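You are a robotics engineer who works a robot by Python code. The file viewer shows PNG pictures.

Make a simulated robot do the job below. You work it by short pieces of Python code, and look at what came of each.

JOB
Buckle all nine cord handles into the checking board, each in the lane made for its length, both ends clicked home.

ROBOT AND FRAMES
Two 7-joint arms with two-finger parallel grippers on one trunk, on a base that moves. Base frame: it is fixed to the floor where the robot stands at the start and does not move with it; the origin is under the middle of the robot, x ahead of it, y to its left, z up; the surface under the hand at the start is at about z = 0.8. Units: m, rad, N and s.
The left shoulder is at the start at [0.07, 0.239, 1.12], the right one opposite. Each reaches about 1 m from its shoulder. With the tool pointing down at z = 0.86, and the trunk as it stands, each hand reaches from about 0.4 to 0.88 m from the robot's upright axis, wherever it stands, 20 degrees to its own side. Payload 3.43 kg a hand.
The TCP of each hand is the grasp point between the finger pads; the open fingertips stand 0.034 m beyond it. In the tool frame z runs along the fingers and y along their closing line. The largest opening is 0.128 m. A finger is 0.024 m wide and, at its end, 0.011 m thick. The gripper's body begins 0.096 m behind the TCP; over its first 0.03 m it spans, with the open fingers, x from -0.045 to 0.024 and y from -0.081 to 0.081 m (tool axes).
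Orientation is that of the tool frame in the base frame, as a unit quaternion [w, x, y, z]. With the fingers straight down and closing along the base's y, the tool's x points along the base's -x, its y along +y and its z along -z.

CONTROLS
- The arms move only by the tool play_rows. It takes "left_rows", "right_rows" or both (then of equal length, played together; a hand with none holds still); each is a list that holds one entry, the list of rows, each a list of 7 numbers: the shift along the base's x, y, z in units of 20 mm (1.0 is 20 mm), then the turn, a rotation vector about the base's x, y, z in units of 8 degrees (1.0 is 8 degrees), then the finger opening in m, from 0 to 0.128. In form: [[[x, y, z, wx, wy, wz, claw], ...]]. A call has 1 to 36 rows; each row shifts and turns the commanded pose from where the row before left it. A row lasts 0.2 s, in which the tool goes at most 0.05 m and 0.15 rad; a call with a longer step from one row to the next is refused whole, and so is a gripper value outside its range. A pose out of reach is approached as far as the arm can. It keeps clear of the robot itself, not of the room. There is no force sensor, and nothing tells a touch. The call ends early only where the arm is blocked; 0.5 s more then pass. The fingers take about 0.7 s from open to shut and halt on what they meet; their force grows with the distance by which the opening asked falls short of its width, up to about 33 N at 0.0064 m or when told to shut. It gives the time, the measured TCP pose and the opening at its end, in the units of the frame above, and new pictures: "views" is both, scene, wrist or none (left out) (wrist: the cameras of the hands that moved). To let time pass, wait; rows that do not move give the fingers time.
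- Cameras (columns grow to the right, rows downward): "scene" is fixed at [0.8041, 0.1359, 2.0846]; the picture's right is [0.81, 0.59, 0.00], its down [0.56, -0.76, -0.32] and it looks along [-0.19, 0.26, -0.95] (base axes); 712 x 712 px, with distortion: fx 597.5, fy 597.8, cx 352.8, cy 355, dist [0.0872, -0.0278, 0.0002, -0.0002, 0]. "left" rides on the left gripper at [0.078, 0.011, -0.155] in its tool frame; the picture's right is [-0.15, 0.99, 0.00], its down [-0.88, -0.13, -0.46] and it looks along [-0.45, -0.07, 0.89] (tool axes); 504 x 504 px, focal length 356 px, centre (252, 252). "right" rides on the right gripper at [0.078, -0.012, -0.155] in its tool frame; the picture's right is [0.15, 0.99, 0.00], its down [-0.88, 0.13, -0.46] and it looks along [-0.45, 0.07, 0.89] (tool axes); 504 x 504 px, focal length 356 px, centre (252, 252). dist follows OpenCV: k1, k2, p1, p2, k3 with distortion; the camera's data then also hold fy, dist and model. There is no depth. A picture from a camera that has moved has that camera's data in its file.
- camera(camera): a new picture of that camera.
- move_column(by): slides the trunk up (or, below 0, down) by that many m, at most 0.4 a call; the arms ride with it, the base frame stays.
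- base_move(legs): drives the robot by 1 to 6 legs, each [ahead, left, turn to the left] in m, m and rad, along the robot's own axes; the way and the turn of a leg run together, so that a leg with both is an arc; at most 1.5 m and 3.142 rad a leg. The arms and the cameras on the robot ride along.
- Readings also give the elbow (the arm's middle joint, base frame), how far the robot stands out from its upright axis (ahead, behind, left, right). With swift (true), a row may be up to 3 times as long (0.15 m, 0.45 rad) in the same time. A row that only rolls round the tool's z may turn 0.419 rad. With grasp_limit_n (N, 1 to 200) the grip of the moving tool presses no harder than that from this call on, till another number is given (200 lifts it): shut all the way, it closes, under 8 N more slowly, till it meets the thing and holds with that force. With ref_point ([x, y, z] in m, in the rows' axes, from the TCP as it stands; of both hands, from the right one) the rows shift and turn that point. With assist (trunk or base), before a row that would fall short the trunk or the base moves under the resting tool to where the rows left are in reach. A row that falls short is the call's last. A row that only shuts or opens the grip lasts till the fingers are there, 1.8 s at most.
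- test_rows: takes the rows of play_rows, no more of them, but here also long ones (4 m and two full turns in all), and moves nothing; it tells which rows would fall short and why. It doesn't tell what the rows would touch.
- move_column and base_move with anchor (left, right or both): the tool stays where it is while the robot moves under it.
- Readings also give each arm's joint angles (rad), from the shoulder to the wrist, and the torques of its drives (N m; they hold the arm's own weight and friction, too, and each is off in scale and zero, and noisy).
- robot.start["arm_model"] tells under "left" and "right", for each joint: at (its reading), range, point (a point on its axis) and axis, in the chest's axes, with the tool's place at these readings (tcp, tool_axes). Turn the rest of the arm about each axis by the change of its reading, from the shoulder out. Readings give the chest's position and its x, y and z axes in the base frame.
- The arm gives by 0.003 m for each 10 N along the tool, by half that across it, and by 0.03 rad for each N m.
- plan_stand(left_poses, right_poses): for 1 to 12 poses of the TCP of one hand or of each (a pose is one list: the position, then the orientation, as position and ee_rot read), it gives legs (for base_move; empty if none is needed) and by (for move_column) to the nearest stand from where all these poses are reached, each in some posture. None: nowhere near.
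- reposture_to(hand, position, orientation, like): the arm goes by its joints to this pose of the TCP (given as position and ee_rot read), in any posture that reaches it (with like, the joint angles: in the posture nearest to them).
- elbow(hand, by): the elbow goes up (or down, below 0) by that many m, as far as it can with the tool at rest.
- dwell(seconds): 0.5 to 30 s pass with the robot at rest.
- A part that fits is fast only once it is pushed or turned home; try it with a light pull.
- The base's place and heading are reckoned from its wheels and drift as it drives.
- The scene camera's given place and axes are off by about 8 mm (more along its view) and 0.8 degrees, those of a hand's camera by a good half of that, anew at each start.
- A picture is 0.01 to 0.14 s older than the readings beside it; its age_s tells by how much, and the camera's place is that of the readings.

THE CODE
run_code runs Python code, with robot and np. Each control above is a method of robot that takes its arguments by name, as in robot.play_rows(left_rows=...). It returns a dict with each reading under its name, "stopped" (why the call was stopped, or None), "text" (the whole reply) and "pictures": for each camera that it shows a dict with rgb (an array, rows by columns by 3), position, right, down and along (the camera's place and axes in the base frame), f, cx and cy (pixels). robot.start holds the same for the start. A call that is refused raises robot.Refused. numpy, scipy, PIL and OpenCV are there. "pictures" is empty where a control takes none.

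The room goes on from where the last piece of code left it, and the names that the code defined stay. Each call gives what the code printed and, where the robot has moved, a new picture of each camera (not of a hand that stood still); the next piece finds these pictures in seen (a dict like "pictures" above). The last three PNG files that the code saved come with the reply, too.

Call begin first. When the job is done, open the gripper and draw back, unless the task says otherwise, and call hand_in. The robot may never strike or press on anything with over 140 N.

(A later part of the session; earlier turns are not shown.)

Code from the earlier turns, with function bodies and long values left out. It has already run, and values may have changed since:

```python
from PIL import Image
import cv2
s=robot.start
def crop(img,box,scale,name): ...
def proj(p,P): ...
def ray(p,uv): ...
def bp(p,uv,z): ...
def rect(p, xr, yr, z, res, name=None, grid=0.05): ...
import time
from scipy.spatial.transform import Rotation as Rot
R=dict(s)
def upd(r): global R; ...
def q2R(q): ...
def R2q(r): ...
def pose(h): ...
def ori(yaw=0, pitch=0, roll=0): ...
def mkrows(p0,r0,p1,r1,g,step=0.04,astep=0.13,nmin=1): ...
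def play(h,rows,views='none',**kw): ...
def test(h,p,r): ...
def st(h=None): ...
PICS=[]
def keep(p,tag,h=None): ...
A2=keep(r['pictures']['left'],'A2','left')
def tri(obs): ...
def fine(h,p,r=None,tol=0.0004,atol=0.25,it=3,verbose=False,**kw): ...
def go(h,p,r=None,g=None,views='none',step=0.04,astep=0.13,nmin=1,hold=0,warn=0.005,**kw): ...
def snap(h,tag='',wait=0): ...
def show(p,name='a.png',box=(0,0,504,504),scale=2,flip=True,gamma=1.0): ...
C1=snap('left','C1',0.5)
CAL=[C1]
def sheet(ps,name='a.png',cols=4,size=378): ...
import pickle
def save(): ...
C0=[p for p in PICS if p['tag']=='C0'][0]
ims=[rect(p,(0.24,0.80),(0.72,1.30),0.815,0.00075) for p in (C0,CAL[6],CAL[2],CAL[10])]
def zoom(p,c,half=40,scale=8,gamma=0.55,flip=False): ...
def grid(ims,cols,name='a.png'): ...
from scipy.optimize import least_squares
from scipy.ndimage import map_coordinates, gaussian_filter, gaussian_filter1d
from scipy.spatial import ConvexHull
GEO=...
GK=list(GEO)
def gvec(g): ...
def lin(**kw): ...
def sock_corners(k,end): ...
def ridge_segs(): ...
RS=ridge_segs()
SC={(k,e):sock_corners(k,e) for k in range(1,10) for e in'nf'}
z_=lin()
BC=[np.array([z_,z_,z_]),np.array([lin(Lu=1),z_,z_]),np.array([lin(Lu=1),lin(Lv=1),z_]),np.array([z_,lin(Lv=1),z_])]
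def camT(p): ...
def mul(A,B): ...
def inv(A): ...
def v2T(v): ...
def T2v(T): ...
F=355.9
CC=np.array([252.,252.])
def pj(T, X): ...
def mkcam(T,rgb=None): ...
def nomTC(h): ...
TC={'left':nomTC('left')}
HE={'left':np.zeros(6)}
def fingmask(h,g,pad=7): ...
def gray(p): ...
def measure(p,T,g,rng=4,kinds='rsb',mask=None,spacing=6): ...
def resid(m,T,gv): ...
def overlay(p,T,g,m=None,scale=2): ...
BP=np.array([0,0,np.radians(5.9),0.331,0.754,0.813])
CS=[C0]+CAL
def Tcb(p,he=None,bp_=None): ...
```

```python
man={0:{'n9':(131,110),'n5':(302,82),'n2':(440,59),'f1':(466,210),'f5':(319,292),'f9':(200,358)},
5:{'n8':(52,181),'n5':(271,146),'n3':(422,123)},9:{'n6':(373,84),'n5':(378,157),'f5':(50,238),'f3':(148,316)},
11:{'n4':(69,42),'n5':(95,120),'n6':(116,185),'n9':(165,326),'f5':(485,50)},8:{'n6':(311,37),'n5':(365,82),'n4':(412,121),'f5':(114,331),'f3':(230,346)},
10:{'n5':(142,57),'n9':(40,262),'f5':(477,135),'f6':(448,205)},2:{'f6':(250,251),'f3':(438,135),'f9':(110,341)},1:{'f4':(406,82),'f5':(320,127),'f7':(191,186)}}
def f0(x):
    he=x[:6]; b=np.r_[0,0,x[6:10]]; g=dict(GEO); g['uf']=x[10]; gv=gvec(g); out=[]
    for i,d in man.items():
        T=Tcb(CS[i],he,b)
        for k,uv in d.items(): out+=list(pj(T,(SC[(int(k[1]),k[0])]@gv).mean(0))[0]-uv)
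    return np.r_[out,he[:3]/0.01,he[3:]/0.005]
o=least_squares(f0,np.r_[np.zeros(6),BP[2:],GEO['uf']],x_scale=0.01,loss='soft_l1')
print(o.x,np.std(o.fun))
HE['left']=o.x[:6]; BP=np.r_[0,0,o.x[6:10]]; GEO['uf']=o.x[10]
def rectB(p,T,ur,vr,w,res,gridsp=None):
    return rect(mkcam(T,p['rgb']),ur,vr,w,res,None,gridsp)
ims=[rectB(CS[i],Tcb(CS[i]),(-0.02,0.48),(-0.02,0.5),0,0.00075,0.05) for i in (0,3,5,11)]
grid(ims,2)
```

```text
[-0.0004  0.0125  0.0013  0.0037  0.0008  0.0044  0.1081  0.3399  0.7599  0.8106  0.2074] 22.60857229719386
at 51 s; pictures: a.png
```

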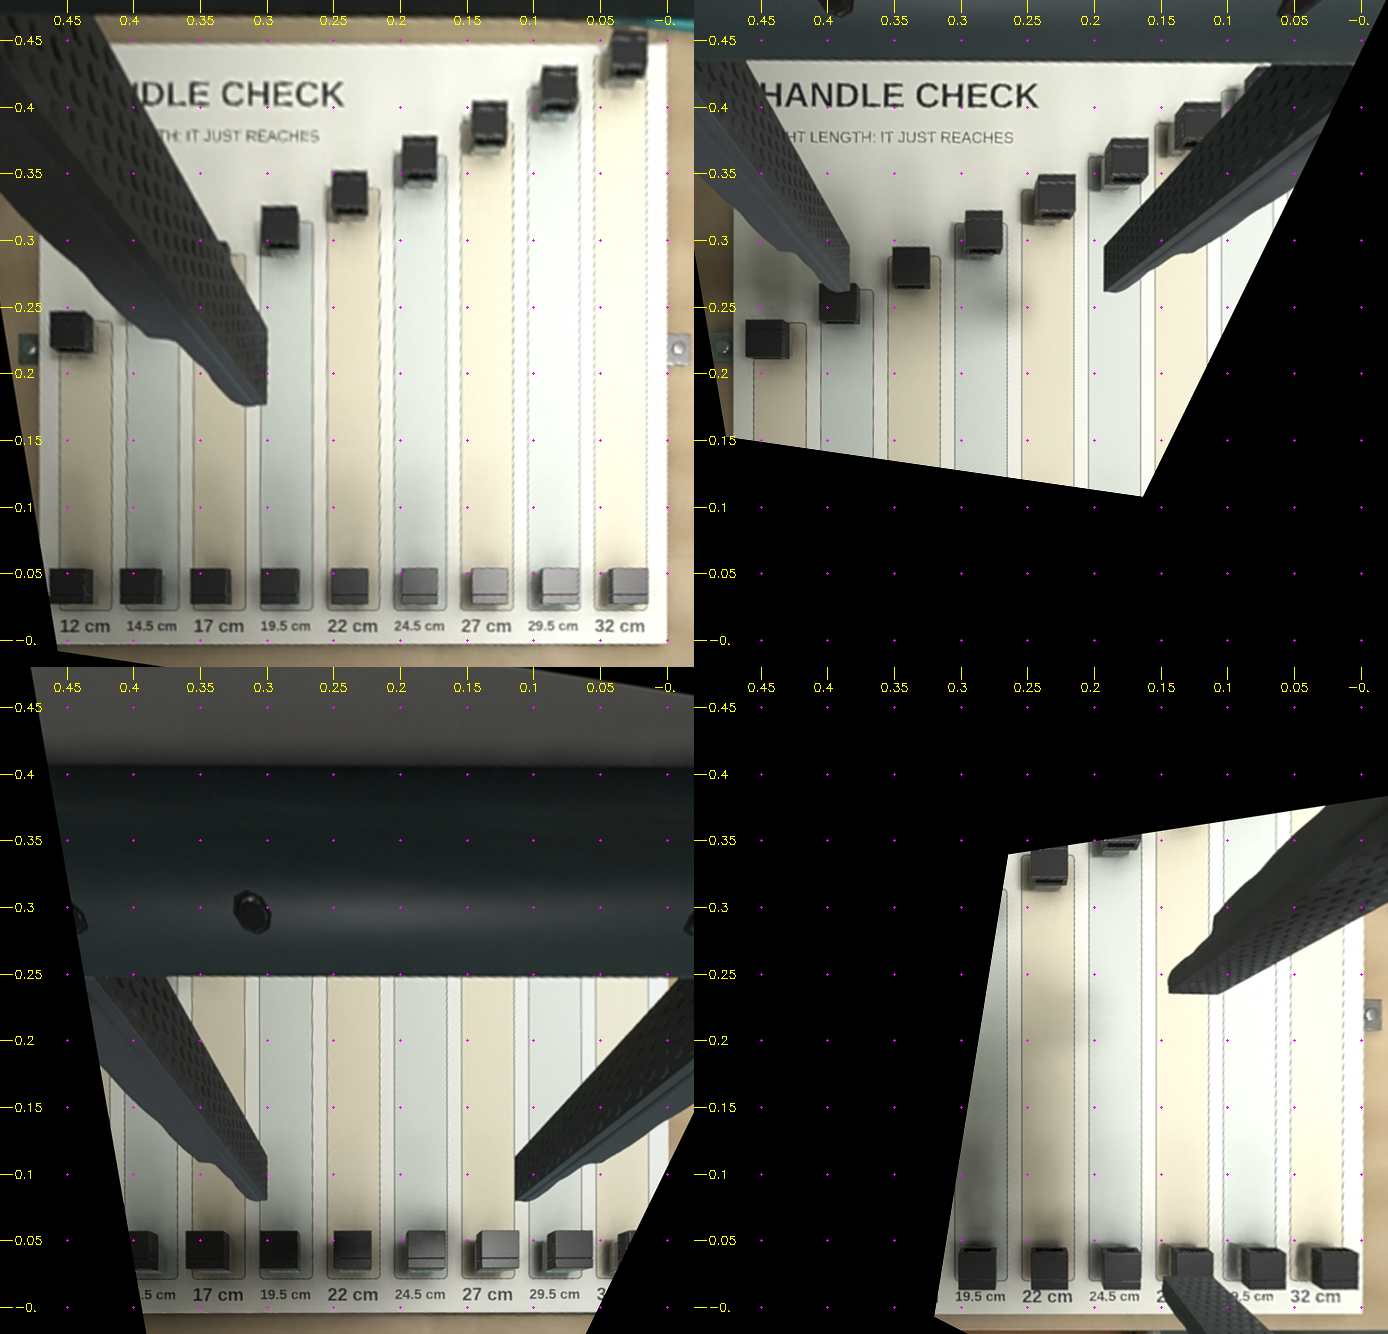

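```python
BP[3:5]+=-0.003*np.array([np.cos(BP[2]),np.sin(BP[2])])
GEO.update(v9=0.035,hw=0.02,ua=0.025,ub=0.2405,un=0.054,uf=0.2104,Lu=0.45,Lv=0.47)
def fitpose(p,T0,g=None,rngs=(5,3,2),prior=(0.01,0.004),kinds='rsb',mask=None):
    g=g or GEO; gv=gvec(g); x=np.zeros(6)
    for rng in rngs:
        m=measure(p,mul(T0,v2T(x)),g,rng,kinds,mask)
        X=m['L']@gv
        def f(x): return np.r_[((pj(mul(T0,v2T(x)),X)-m['M'])*m['N']).sum(1)/0.3,x[:3]/prior[0],x[3:]/prior[1]]
        o=least_squares(f,x,loss='cauchy',f_scale=1.5,x_scale=0.001); x=o.x
    return mul(T0,v2T(x)),m,x
def bundle(ps,Ts,free,rng=2):
    ms=[measure(p,T,GEO,rng) for p,T in zip(ps,Ts)]
    n=len(ps); idx=[GK.index(k) for k in free]
    gv0=gvec(GEO)
    def f(x):
        gv=gv0.copy(); gv[idx]+=x[6*n:]
        return np.concatenate([resid(m,mul(T,v2T(x[6*i:6*i+6])),gv)/0.3 for i,(m,T) in enumerate(zip(ms,Ts))]+[x/0.01])
    o=least_squares(f,np.zeros(6*n+len(idx)),loss='cauchy',f_scale=1.5,x_scale=0.001,max_nfev=15)
    for k,d in zip(free,o.x[6*n:]): GEO[k]+=d
    Ts=[mul(T,v2T(o.x[6*i:6*i+6])) for i,T in enumerate(Ts)]
    print([ (len(m['M']),round(float(np.median(np.abs(resid(m,T,gvec(GEO))))),2)) for m,T in zip(ms,Ts)])
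    return Ts,ms
t0=time.time()
Ts=[fitpose(p,Tcb(p))[0] for p in CS]
free=[k for k in GK if k not in('pitch',)]
for rng in (3,2,2):
    Ts,ms=bundle(CS,Ts,free,rng)
    print({k:round(v*1000,2) for k,v in GEO.items()})
print(time.time()-t0)
grid([overlay(CS[i],Ts[i],GEO,ms[i],1) for i in (0,1,2,4,9,11)],3)
```

```text
[(1724, 0.09), (656, 0.07), (906, 0.07), (793, 0.06), (988, 0.07), (907, 0.07), (663, 0.08), (1389, 0.07), (1125, 0.06), (1025, 0.07), (1071, 0.04), (1029, 0.06)]
{'v9': np.float64(34.63), 'pitch': 50.0, 'hw': np.float64(19.51), 'ua': np.float64(24.98), 'ub': np.float64(241.42), 'Lu': np.float64(449.36), 'Lv': np.float64(469.33), 'un': np.float64(54.63), 'uf': np.float64(212.24), 'ls': np.float64(25.37), 'sw': np.float64(12.72), 'zt': np.float64(23.33), 'zb': np.float64(12.95), 'step': np.float64(24.97)}
[(1786, 0.09), (649, 0.07), (900, 0.06), (785, 0.06), (1030, 0.07), (903, 0.07), (662, 0.08), (1392, 0.07), (1132, 0.06), (1027, 0.06), (1075, 0.04), (1033, 0.06)]
{'v9': np.float64(34.63), 'pitch': 50.0, 'hw': np.float64(19.5), 'ua': np.float64(25.0), 'ub': np.float64(241.45), 'Lu': np.float64(449.33), 'Lv': np.float64(469.31), 'un': np.float64(54.65), 'uf': np.float64(212.26), 'ls': np.float64(25.37), 'sw': np.float64(12.73), 'zt': np.float64(23.32), 'zb': np.float64(12.97), 'step': np.float64(24.97)}
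[(1789, 0.09), (649, 0.07), (897, 0.06), (786, 0.06), (1030, 0.07), (903, 0.07), (662, 0.08), (1390, 0.07), (1132, 0.06), (1027, 0.06), (1077, 0.04), (1034, 0.06)]
{'v9': np.float64(34.63), 'pitch': 50.0, 'hw': np.float64(19.5), 'ua': np.float64(25.0), 'ub': np.float64(241.44), 'Lu': np.float64(449.32), 'Lv': np.float64(469.31), 'un': np.float64(54.65), 'uf': np.float64(212.26), 'ls': np.float64(25.37), 'sw': np.float64(12.73), 'zt': np.float64(23.32), 'zb': np.float64(12.97), 'step': np.float64(24.97)}
30.059058904647827
at 51 s; pictures: a.png
```

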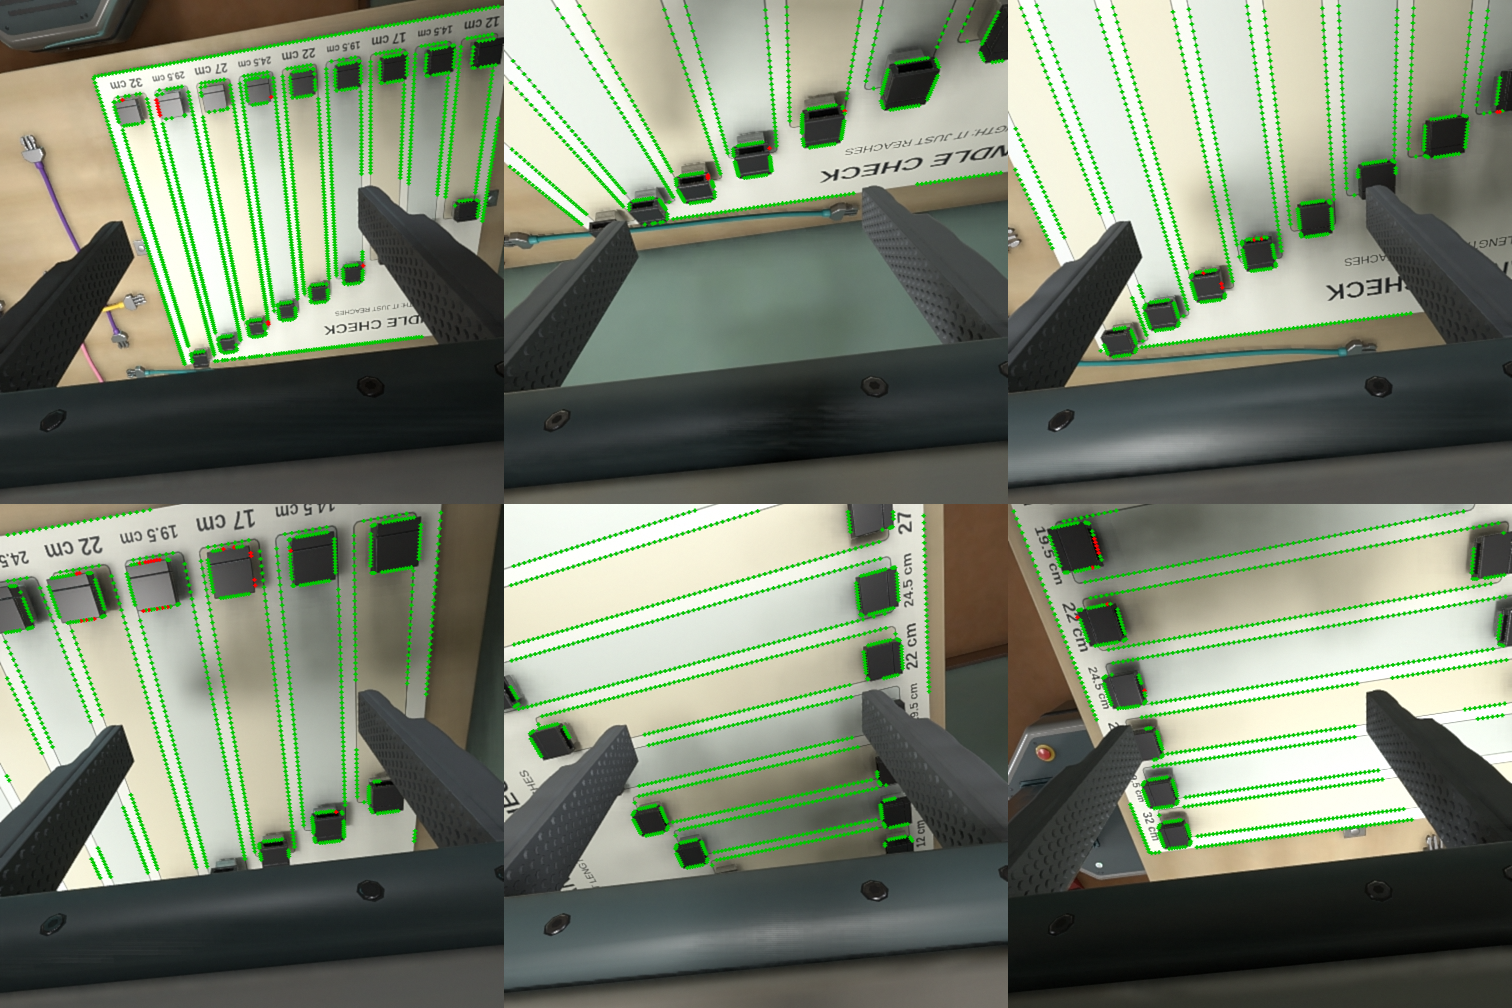

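```python
def handeye(ps,Ts,src,scale=False):
    def f(x):
        out=[]
        for p,T in zip(ps,Ts):
            A=camT(p) if src=='cam' else mul((p['rot'],p['tcp']),TC[p['hand']])
            Tp=mul(inv(v2T(x[6:12])),mul(A,v2T(x[:6])))
            T=(T[0],T[1]*(1+x[12]))
            out.append(np.r_[(Tp[0]*T[0].inv()).as_rotvec()*0.2,Tp[1]-T[1]])
        return np.r_[np.concatenate(out),x[12]*(1e-3 if scale else 10)]
    o=least_squares(f,np.r_[HE[ps[0]['hand']],BP,0],x_scale=0.001)
    r=o.fun[:-1].reshape(-1,6)
    return o.x,np.c_[np.degrees(r[:,:3]/0.2),r[:,3:]*1000]
for src in('cam','tcp'):
    x,r=handeye(CS,Ts,src,True); print(src,x); print(np.round(r,2)); print(r.std(0))
```

```text
cam [-0.0009  0.0103 -0.      0.0046 -0.0001  0.0044 -0.      0.0014  0.1086  0.336   0.7605  0.8125 -0.0018]
[[-0.09  0.04 -0.01  1.18  0.5  -0.12]
 [ 0.04  0.04 -0.    0.37 -0.   -0.71]
 [ 0.04 -0.05 -0.01 -0.18 -0.37 -0.27]
 [ 0.08  0.06 -0.03  0.31  0.11 -0.59]
 [-0.05  0.01  0.    0.28  0.81  0.74]
 [-0.02 -0.04  0.08 -0.77  0.33  0.85]
 [-0.12  0.13  0.01  1.08 -0.02  0.15]
 [ 0.07 -0.16  0.02 -0.41  0.48  0.45]
 [ 0.02 -0.05 -0.08  0.14 -0.81 -0.49]
 [-0.02 -0.17  0.   -0.69 -0.59 -0.3 ]
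 [ 0.04 -0.02  0.03 -0.46 -0.82 -0.39]
 [-0.01 -0.21  0.01 -0.86  0.4   0.68]]
[0.0596 0.0982 0.0363 0.6539 0.5184 0.531 ]
tcp [-0.0023  0.0103  0.      0.0044 -0.0006  0.0045  0.0006 -0.0004  0.1084  0.3361  0.7603  0.812  -0.002 ]
[[ 0.    0.04 -0.1   0.93  0.01  0.77]
 [ 0.06 -0.    0.17  0.11  0.17 -0.4 ]
 [ 0.03 -0.03  0.19  0.19 -0.76  0.16]
 [ 0.03  0.07 -0.14  0.27  0.01  0.3 ]
 [ 0.02  0.05 -0.15  0.27 -0.42 -0.25]
 [ 0.02  0.04 -0.04  0.27 -0.41 -0.68]
 [-0.07  0.15  0.    0.56  0.29  0.18]
 [ 0.03 -0.05  0.11 -0.6  -0.36 -0.31]
 [-0.03 -0.06 -0.11 -0.29  0.89 -0.06]
 [ 0.02 -0.12  0.03 -0.46 -0.72 -0.74]
 [-0.14 -0.05 -0.06 -0.87  1.81  0.52]
 [-0.08 -0.04  0.18 -0.39 -0.51  0.5 ]]
[0.0569 0.0696 0.121  0.5004 0.7081 0.4658]
at 51 s; pictures: none, as the robot has not moved
```

```python
x1,_=handeye(CS,Ts,'cam',True); x2,_=handeye(CS,Ts,'tcp',True)
HE['left']=(x1[:6]+x2[:6])/2; BP=(x1[6:12]+x2[6:12])/2; BP[:2]=0
print(HE,BP)
def TCc(h): return mul(TC[h],v2T(HE[h]))      # true camera in tool frame
def avgT(A,B): return (Rot.concatenate([A[0],B[0]]).mean(),(A[1]+B[1])/2)
def Tcw(p):
    h=p['hand']; return avgT(mul(camT(p),v2T(HE[h])),mul((p['rot'],p['tcp']),TCc(h)))
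def Tcb(p): return mul(inv(v2T(BP)),Tcw(p))
def W(p): return mkcam(Tcw(p),p['rgb'])
def keep(p,tag,h=None):
    p=dict(p); p['tag']=tag
    if h: p['hand']=h; p['tcp'],p['rot']=pose(h); p['g']=R[h+'_opening']
    PICS.append(p); return p
YAW=np.degrees(BP[2])
D=[]
go('left',[0.48,0.90,1.02],ori(YAW))
for p,o in [([0.52,0.70,1.06],ori(YAW,-5)),([0.60,0.58,1.07],ori(YAW,0)),([0.70,0.66,1.0],ori(YAW,10))]:
    t=test('left',p,o)
    if not t.startswith('every'): print(t); continue
    go('left',p,o); D.append(snap('left','D',0.5)); print(R['left_joint angles'],R['left_elbow'])
sheet(D,'a.png',3,504)
```

```text
{'left': array([-0.0016,  0.0103,  0.    ,  0.0045, -0.0003,  0.0045])} [0.     0.     0.1085 0.3361 0.7604 0.8122]
[-0.909, 2.559, 0.878, 1.852, 2.124, -1.225, 0.962] [0.3107, 0.9288, 1.4111]
left hand would fall short: row 2, 3 (row 2: joint 1, 2 at its end (1 is at the shoulder); short by 0.047 m and 0.017 rad; another posture of the arm reaches the last pose; with assist the robot looks for a place from which the rows are in reach)
left hand would fall short: row 2, 3, 4 (row 2: joint 1, 2 at its end (1 is at the shoulder); short by 0.025 m and 0.035 rad; another posture of the arm reaches the last pose; with assist the robot looks for a place from which the rows are in reach)
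at 57 s; pictures: scene, left, a.png
```

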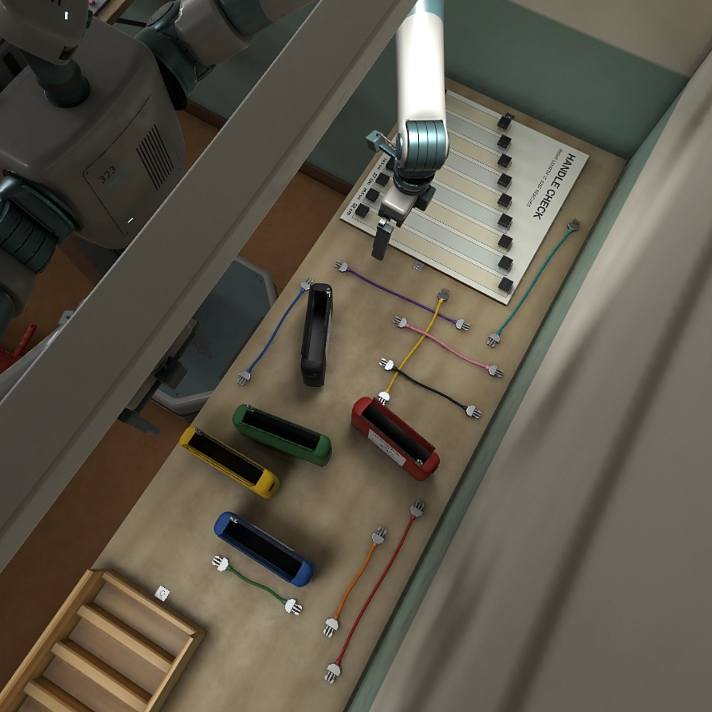

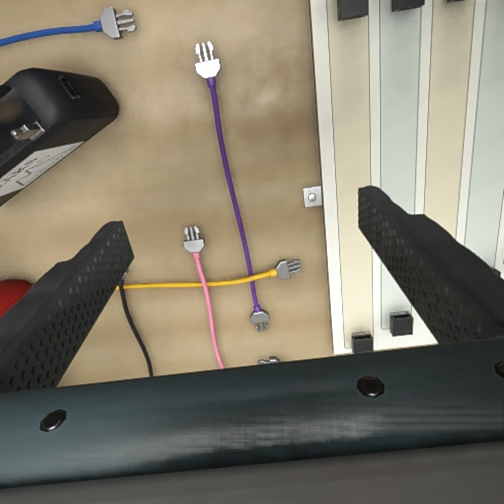

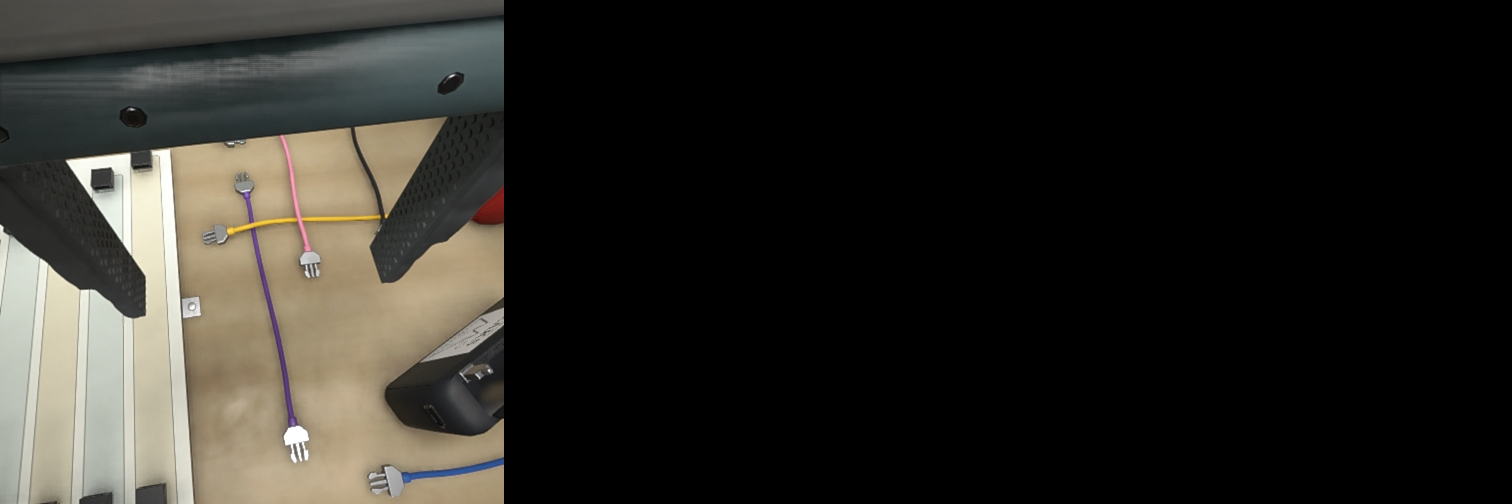

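```python
AM=s['arm_model']
def chestT():
    return (Rot.from_matrix(np.array(R['chest axes']).T),np.array(R['chest position']))
def fk(h,q,ch=None):
    m=AM[h]; T=ch or chestT(); pts=[]
    for i in range(7):
        a=np.array(m['axis'][i]); a=a/np.linalg.norm(a); c=np.array(m['point'][i])
        pts.append(T[0].apply(c)+T[1])
        r=Rot.from_rotvec(a*(q[i]-m['at'][i])); T=mul(T,(r,c-r.apply(c)))
    E=mul(T,(Rot.from_matrix(np.array(m['tool_axes']).T),np.array(m['tcp'])))
    return E,np.array(pts)
def ik(h,p,r,q0,ch=None,w=0.003,qpref=None):
    lo,hi=np.array(AM[h]['range']).T; qpref=np.array(q0 if qpref is None else qpref)
    def f(q):
        E,_=fk(h,q,ch); return np.r_[E[1]-p,0.3*(E[0]*r.inv()).as_rotvec(),w*(q-qpref)]
    o=least_squares(f,np.clip(q0,lo+.021,hi-.021),bounds=(lo+.02,hi-.02))
    return o.x,np.linalg.norm(o.fun[:6])
E,pts=fk('left',R['left_joint angles']); print(E[1],R['left_position'],pts)
def B2W(u,v,w): return v2T(BP)[0].apply([u,v,w])+BP[3:]
qp=[1.8,0.6,-1.6,1.6,1.6,-1.6,0.5]
for nm,p in [('n1',B2W(.07,.435,.05)),('f1',B2W(.2,.435,.05)),('n9',B2W(.07,.035,.05)),('f9',B2W(.4,.035,.05)),('n5',B2W(.07,.235,.05)),('pinknear',[0.61,0.62,0.84]),('blacknear',[0.64,0.52,0.84]),('tealR',[0.79,0.70,0.84]),('high',[0.52,0.75,1.06]),('blue',[0.37,0.56,0.84])]:
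    q,e=ik('left',np.array(p),ori(YAW),qp); print(nm,np.round(q,2),round(e,4),fk('left',q)[1][3])
```

```text
[0.5199 0.6957 1.0628] [0.5228, 0.6986, 1.0601] [[0.0393 0.6046 1.1991]
 [0.0316 0.6804 1.1994]
 [0.1087 0.7592 1.2655]
 [0.3143 0.9245 1.4117]
 [0.4039 0.8618 1.3847]
 [0.539  0.6987 1.298 ]
 [0.5345 0.698  1.2432]]
n1 [ 1.54  1.51 -1.83  1.43  1.61 -1.29 -0.07] 0.0 [0.0461 1.1097 1.1907]
f1 [ 1.44  1.17 -1.69  0.96  1.67 -1.34 -0.21] 0.0001 [0.1858 1.0804 1.171 ]
n9 [ 1.47  1.11 -1.76  2.23  1.36 -1.37  1.15] 0.0001 [0.209  1.0707 1.1716]
f9 [ 1.46  0.5  -1.65  0.86  1.59 -1.4   0.38] 0.0001 [0.401  0.895  1.1537]
n5 [ 1.54  1.45 -1.83  1.97  1.46 -1.31  0.54] 0.0 [0.0725 1.108  1.1898]
pinknear [ 1.44  0.46 -1.7   1.55  1.45 -1.38  1.12] 0.0 [0.4068 0.8819 1.1428]
blacknear [ 1.44  0.23 -1.69  1.35  1.47 -1.39  1.14] 0.0 [0.4431 0.7878 1.1382]
tealR [ 1.42  0.04 -1.62  0.26  1.59 -1.4   0.23] 0.0012 [0.4549 0.7079 1.1311]
high [ 1.81  0.84 -1.63  1.9   1.76 -1.63  1.07] 0.0 [0.3014 1.0069 1.2713]
blue [ 1.29  0.51 -1.66  2.3   1.24 -1.56  1.82] 0.0001 [0.3856 0.8976 1.0894]
at 57 s; pictures: none, as the robot has not moved
```

```python
P=[0.40,0.93,1.07]
go('left',P,ori(YAW))
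q,e=ik('left',np.array(P),ori(YAW),qp); print(R['left_joint angles'],q,e)
q0=np.array(R['left_joint angles'])
for t in np.linspace(0,1,6):
    E,pts=fk('left',q0+(q-q0)*t); print(E[1],pts[3],pts[5])
```

```text
[-0.567, 1.909, 0.674, 2.066, 1.855, -1.508, 0.691] [ 1.8537  1.3262 -1.5957  2.0541  1.7514 -1.7578  0.751 ] 3.267855084732613e-05
[0.3942 0.9317 1.0739] [0.0961 1.0891 1.323 ] [0.3943 0.9302 1.3099]
[0.3507 0.9876 1.075 ] [0.0264 1.1011 1.2987] [0.3458 0.9906 1.3109]
[0.3317 0.998  1.0523] [-0.      1.1091  1.2475] [0.3238 1.0199 1.2872]
[0.345  0.9761 1.033 ] [0.0209 1.1126 1.204 ] [0.3381 1.0128 1.2661]
[0.3747 0.9451 1.0374] [0.0707 1.1106 1.1972] [0.3723 0.9768 1.2713]
[0.4  0.93 1.07] [0.1169 1.1018 1.2377] [0.4   0.93  1.306]
at 60 s; pictures: scene, left
```

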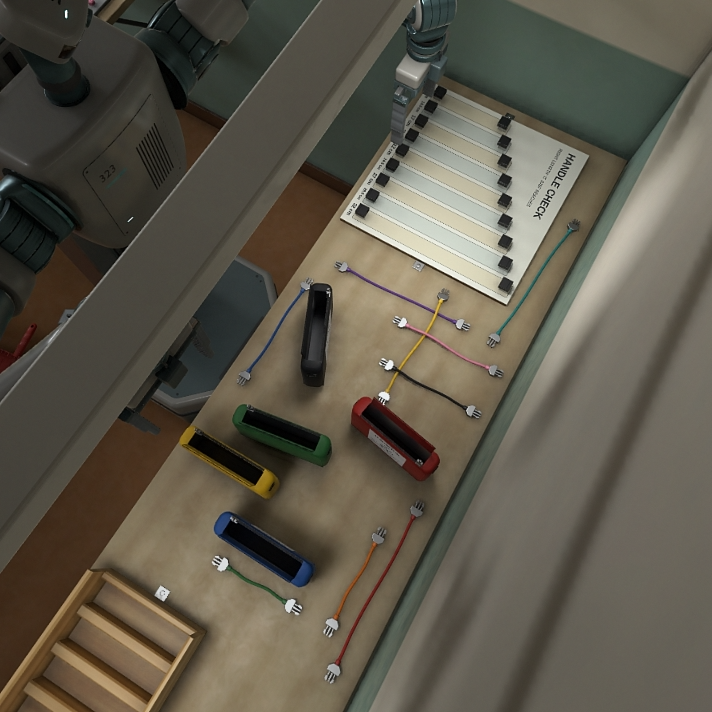

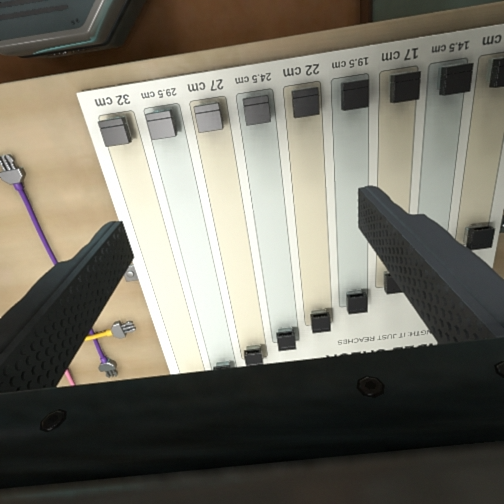

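```python
r=upd(robot.reposture_to(hand='left',position=P,orientation=[float(x) for x in R2q(ori(YAW))],like=[float(x) for x in q]))
st('left')
for p,o in [([0.52,0.72,1.08],ori(YAW,0)),([0.62,0.58,1.08],ori(YAW,0)),([0.45,0.55,1.08],ori(YAW,0)),([0.68,0.68,1.0],ori(YAW,10))]:
    t=test('left',p,o)
    if not t.startswith('every'): print(t); continue
    if p[2]<1.05: go('left',[p[0],p[1],1.08],o)
    go('left',p,o); D.append(snap('left','D',0.5)); print(R['left_joint angles'],R['left_elbow'])
sheet(D,'a.png',3,504)
```

```text
stopped None
time_s 66.8
left_position [0.4009, 0.9303, 1.0702]
left_ee_rot [0.0, -0.057, 0.998, -0.001]
left_opening 0.1279
left_joint angles [1.782, 1.333, -1.494, 2.066, 1.752, -1.791, 0.768]
left_joint torques [17.86, -6.29, 10.33, 0.53, 0.1, -0.34, -0.15]
left_elbow [0.1178, 1.1041, 1.2259]
trunk travel left (down, up) [-0.679, 0.261]
robot x, y, heading [-0.0177, 0.4392, 0.103]
stands out [0.518, 0.299, 0.723, 0.651]
chest position [-0.0113, 0.4404, 1.1963]
chest axes [[0.9948, 0.1014, -0.003], [-0.1014, 0.9948, -0.0004], [0.003, 0.0007, 1.0]]
left joints allow a turn about the tool's z of [3.665, -2.793]
taken 
[1.794, 0.771, -1.546, 1.906, 1.782, -1.691, 1.152] [0.3216, 0.9909, 1.2697]
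  go err left [-0.0015  0.001   0.0047] 0.36
[1.765, 0.379, -1.541, 1.513, 1.738, -1.677, 1.148] [0.4175, 0.8517, 1.2802]
[1.808, 0.468, -1.511, 2.075, 1.834, -1.606, 1.632] [0.3944, 0.8878, 1.2952]
[1.644, 0.534, -1.593, 1.504, 1.477, -1.485, 0.983] [0.3953, 0.9095, 1.2264]
at 78 s; pictures: scene, left, a.png
```

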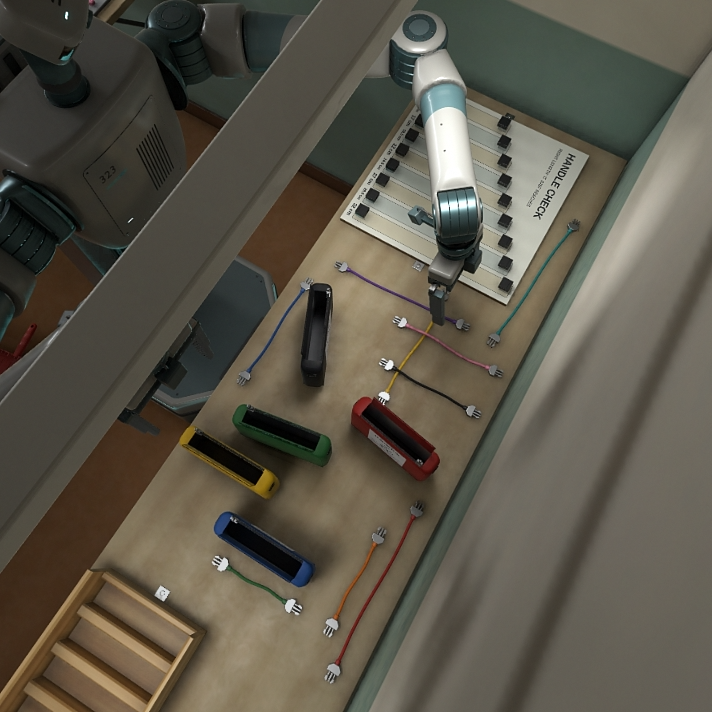

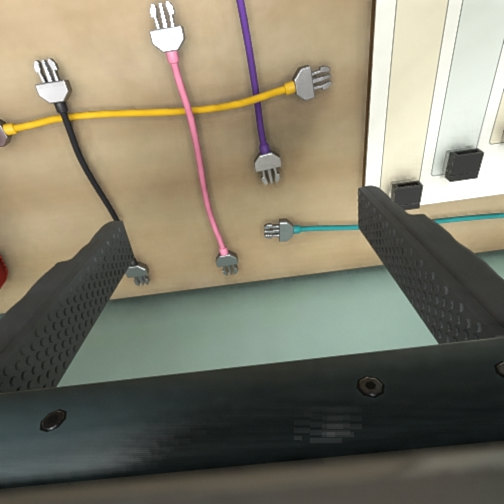

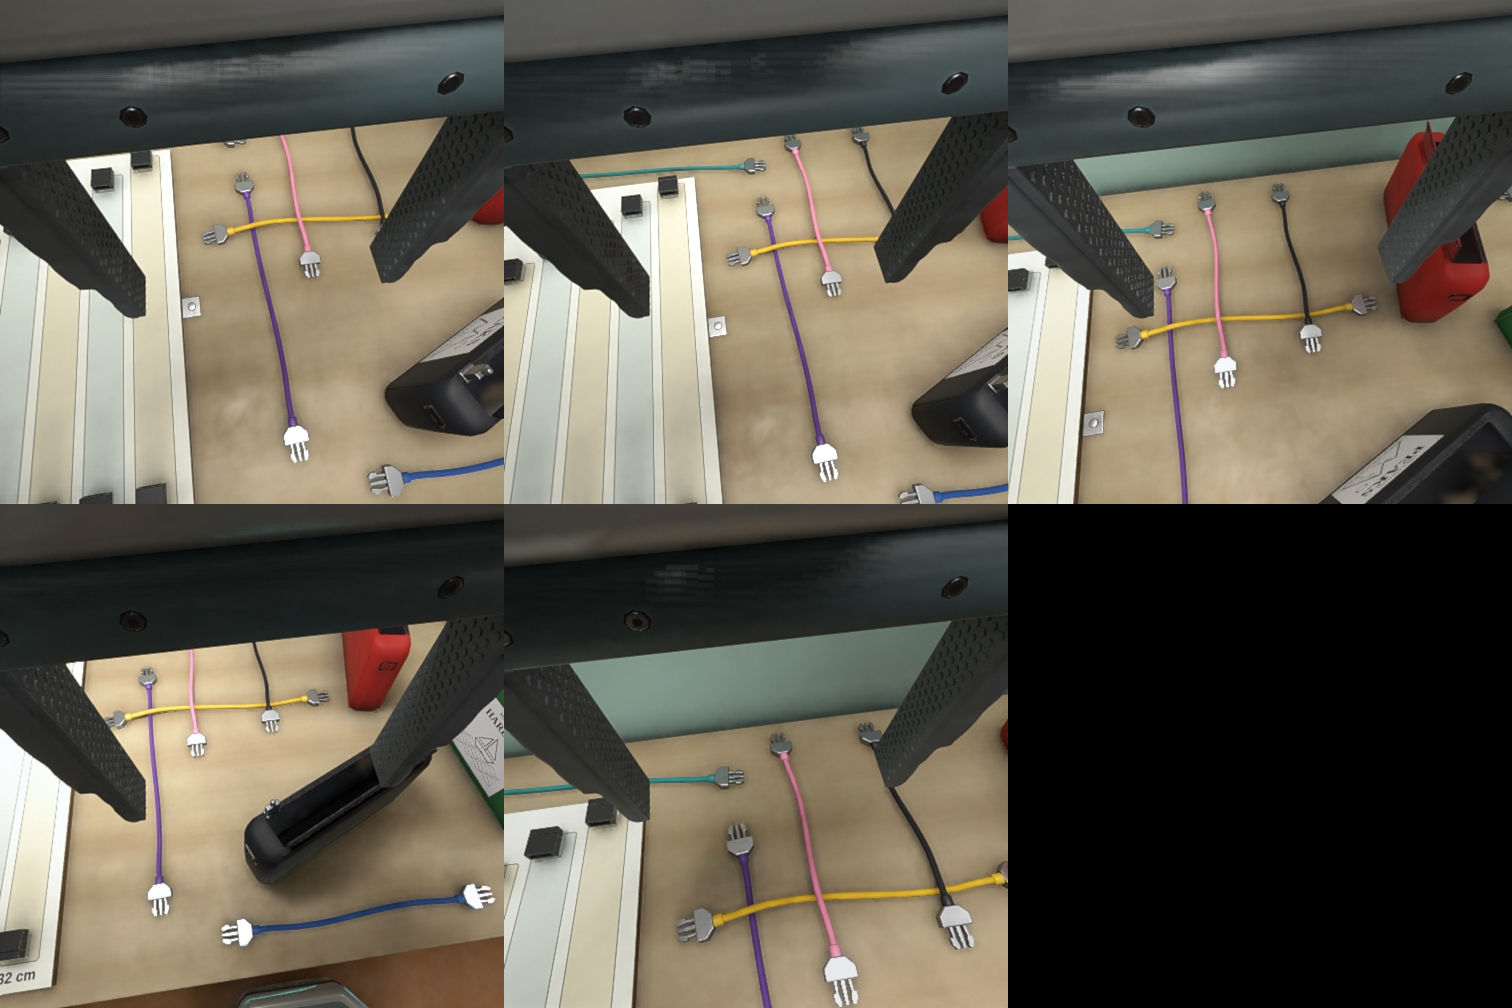

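```python
def lookpose(h,X,o,uv,dist):
    Tc=TCc(h); d=np.array([(uv[0]-252)/F,(uv[1]-252)/F,1.0]); d/=np.linalg.norm(d)
    return np.array(X)-o.apply(Tc[0].apply(d*dist)+Tc[1])
def lowest(h,p,o,g=0.128):
    P=np.array([[x,y,.034] for x in(-.012,.012) for y in(-g/2-.011,g/2+.011)]+[[.1,0.01,-.145],[.1,0.01,-.18]])
    return (o.apply(P)+p)[:,2].min()
X,e=tri([(W(D[4]),(310,82)),(W(D[2]),(382,166)),(W(D[1]),(271,248))]); print(X,e)
views=[(ori(YAW,0),(252,120),0.24),(ori(YAW,45),(252,60),0.145),(ori(-50,45),(252,60),0.145)]
E=[]
for o,uv,d in views:
    p=lookpose('left',X,o,uv,d); print(p,lowest('left',p,o),(o.apply(TCc('left')[1])+p),test('left',p,o))
```

```text
[0.6543 0.746  0.8037] [[2.5, 1.5], [0.1, -0.1], [-1.7, -0.8]]
[0.7022 0.7378 0.8917] 0.8576500922646085 [0.6256 0.7449 1.0419] every row is in reach
[0.7148 0.7354 0.8551] 0.8225559955982683 [0.5545 0.7335 0.9081] every row is in reach
[0.6791 0.6899 0.8551] 0.8225559955982683 [0.5884 0.822  0.9081] every row is in reach
at 78 s; pictures: scene
```

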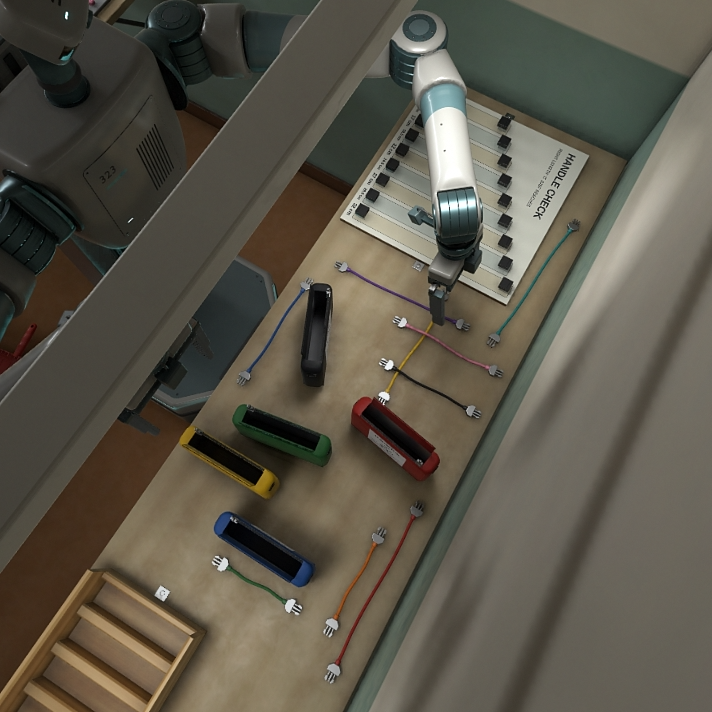

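```python
X[2]=0.808
views=[(ori(YAW,0),(252,120),0.24),(ori(YAW,45),(252,60),0.168),(ori(-55,45),(252,60),0.168),(ori(-80,10),(252,120),0.22)]
for o,uv,d in views:
    p=lookpose('left',X,o,uv,d); t=test('left',p,o); print(p,lowest('left',p,o),t)
    if not t.startswith('every'): continue
    go('left',p+[0,0,0.03],o); go('left',p,o)
    E.append(snap('left','E',0.5))
grid([zoom(p,proj(W(p),X),55,6,0.8) for p in E],2)
```

```text
[0.7022 0.7378 0.896 ] 0.8619832894240371 every row is in reach
[0.6989 0.7335 0.876 ] 0.8434469582578186 every row is in reach
[0.6648 0.7009 0.876 ] 0.8434469582578186 every row is in reach
[0.6473 0.7077 0.8836] 0.8480479022453017 every row is in reach
at 91 s; pictures: scene, left, a.png
```

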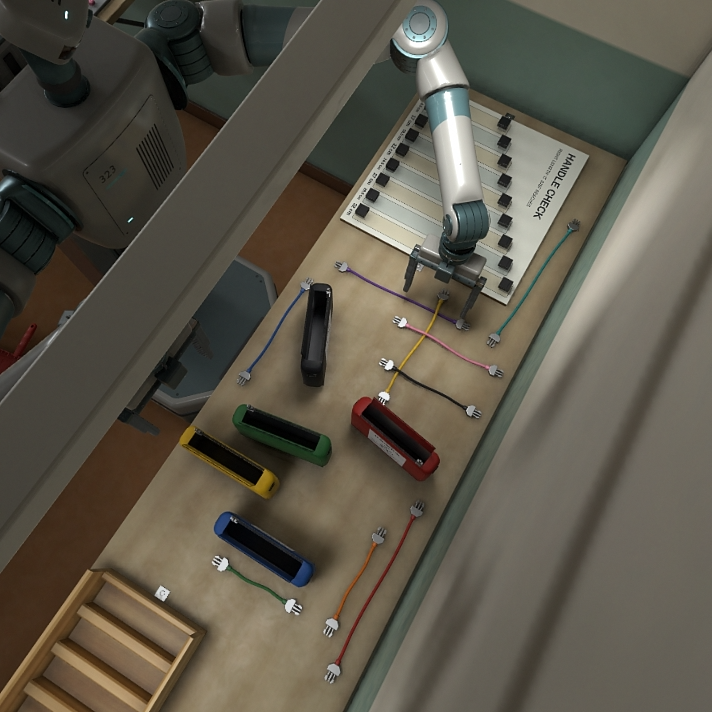

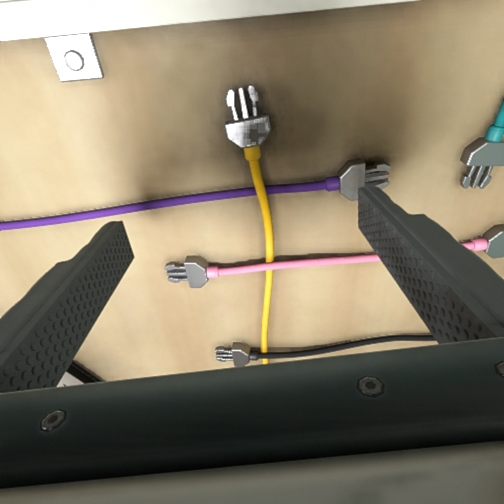

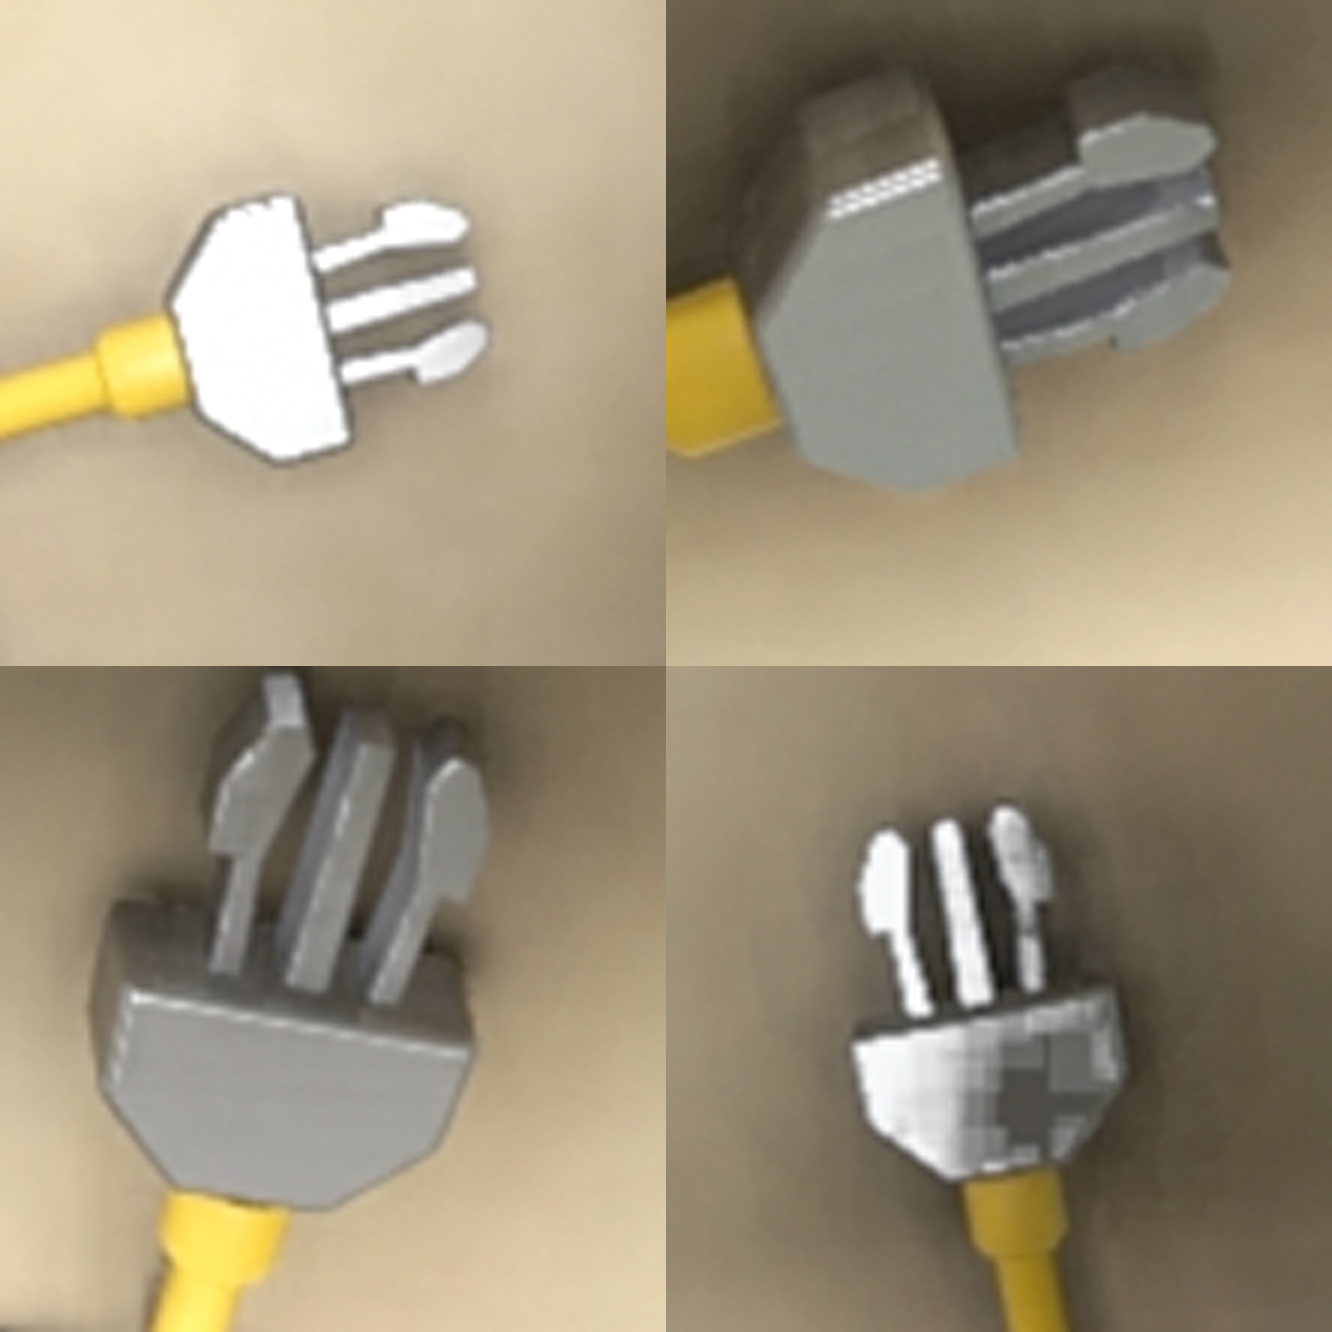

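```python
def unz(p,c,q,half=55,scale=6):
    c=np.round(c); return c-half+(np.array(q)+.5)/scale-.5
pts={'fA':[(297,197),(274,178),(130,326),(187,379)],'fB':[(354,442),(352,456),(472,386),(449,324)],
'mA':[(222,205),(164,215),(103,422),(202,456)],'mB':[(282,463),(254,493),(440,479),(462,404)],
'bA':[(170,302),(94,342),(172,524),(284,516)],'bB':[(196,412),(134,456),(330,544),(399,496)],
'tip':[(476,276),(549,215),(375,79),(280,154)],'fAb':[None,(239,68),(112,234),None],'tipb':[None,None,(362,42),None],'ferr':[(103,373),None,(210,598),(355,580)]}
out={}
for k,v in pts.items():
    obs=[(W(p),unz(p,proj(W(p),X),q)) for p,q in zip(E,v) if q]
    if len(obs)>1: out[k],e=tri(obs); print(k,out[k]*1000,e)
c=(out['fA']+out['fB'])/2; ey=out['fA']-out['fB']; ey/=np.linalg.norm(ey); ex=np.cross(ey,[0,0,1]); ex/=np.linalg.norm(ex)
for k,v in out.items(): print(k,np.array([(v-c)@ex,(v-c)@ey,(v-c)[2]])*1000)
p=E[0]; im=cv2.resize(p['rgb'],None,fx=3,fy=3,interpolation=cv2.INTER_CUBIC)
for sg in(-1,1):
    for x in(-.012,.012):
        for y in (0,.011):
            uv=pj(TCc('left'),[x,sg*(.064+y),.034])[0]; cv2.circle(im,tuple(int(round((a+.5)*3-.5)) for a in uv),2,(255,0,0),-1)
Image.fromarray(im[480:840,200:1300]).save('a.png')
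```

```text
fA [640.6395 742.2765 809.8291] [[-0.8, -0.7], [0.3, 0.4], [0.1, 0.2], [0.4, -0.8]]
fB [665.0374 747.4636 809.3206] [[-0.6, -0.2], [-0.3, 0.7], [0.9, -0.6], [-0.5, -0.3]]
mA [641.6508 735.0302 810.8357] [[-0.2, 0.3], [-0.0, 0.1], [-0.3, 0.2], [-0.2, -0.4]]
mB [666.8064 740.0061 810.2368] [[-0.1, -0.2], [-0.3, 0.5], [0.5, -0.6], [-0.3, 0.1]]
bA [649.9531 729.4419 811.8933] [[0.1, -0.7], [-0.6, -0.0], [0.6, 0.3], [0.2, -0.2]]
bB [661.4031 731.4162 811.0485] [[0.2, 0.1], [-0.2, 0.6], [-1.1, -0.2], [0.4, -0.4]]
tip [649.2464 761.1509 804.9017] [[-0.0, -0.5], [-0.4, 0.1], [0.5, 0.1], [0.1, -0.3]]
fAb [640.6529 740.8707 800.2133] [[-0.0, 0.1], [-0.1, -0.1]]
ferr [657.1331 721.7026 809.6148] [[-0.0, -0.2], [0.5, -0.2], [-0.1, 0.3]]
fA [-0.     12.4742  0.2542]
fB [ -0.     -12.4742  -0.2542]
mA [-7.2982 13.0123  1.2608]
mB [ -7.6624 -12.635    0.662 ]
bA [-14.4909   6.0766   2.3185]
bB [-14.9409  -5.5484   1.4736]
tip [16.6719  0.0326 -4.6731]
fAb [-1.3778 12.5574 -9.3615]
ferr [-23.5541   0.6177   0.04  ]
at 91 s; pictures: a.png
```

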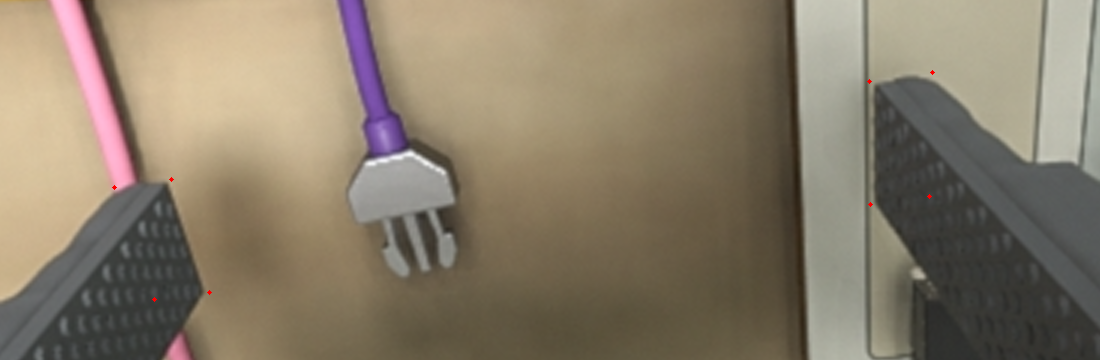

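```python
ex3=c-(out['bA']+out['bB'])/2; ex3/=np.linalg.norm(ex3); ez=np.cross(ex3,ey); ez/=np.linalg.norm(ez); ey3=np.cross(ez,ex3)
TP0=(Rot.from_matrix(np.stack([ex3,ey3,ez],1)),c-0.005*ez)
print(TP0[0].as_euler('ZYX',degrees=True),TP0[1])
def rectP(cam,TP,z,res=0.0001,xr=(-0.028,0.022),yr=(-0.018,0.018)):
    T=mul(inv(TP),camT(cam))
    return rect(mkcam(T,cam['rgb']),xr,yr,z,res,None,0.005)
grid([rectP(W(p),TP0,z) for z in(0.005,0.0027) for p in E],4)
```

```text
[101.1247   7.3409   1.0462] [0.6529 0.7442 0.8046]
at 91 s; pictures: a.png
```

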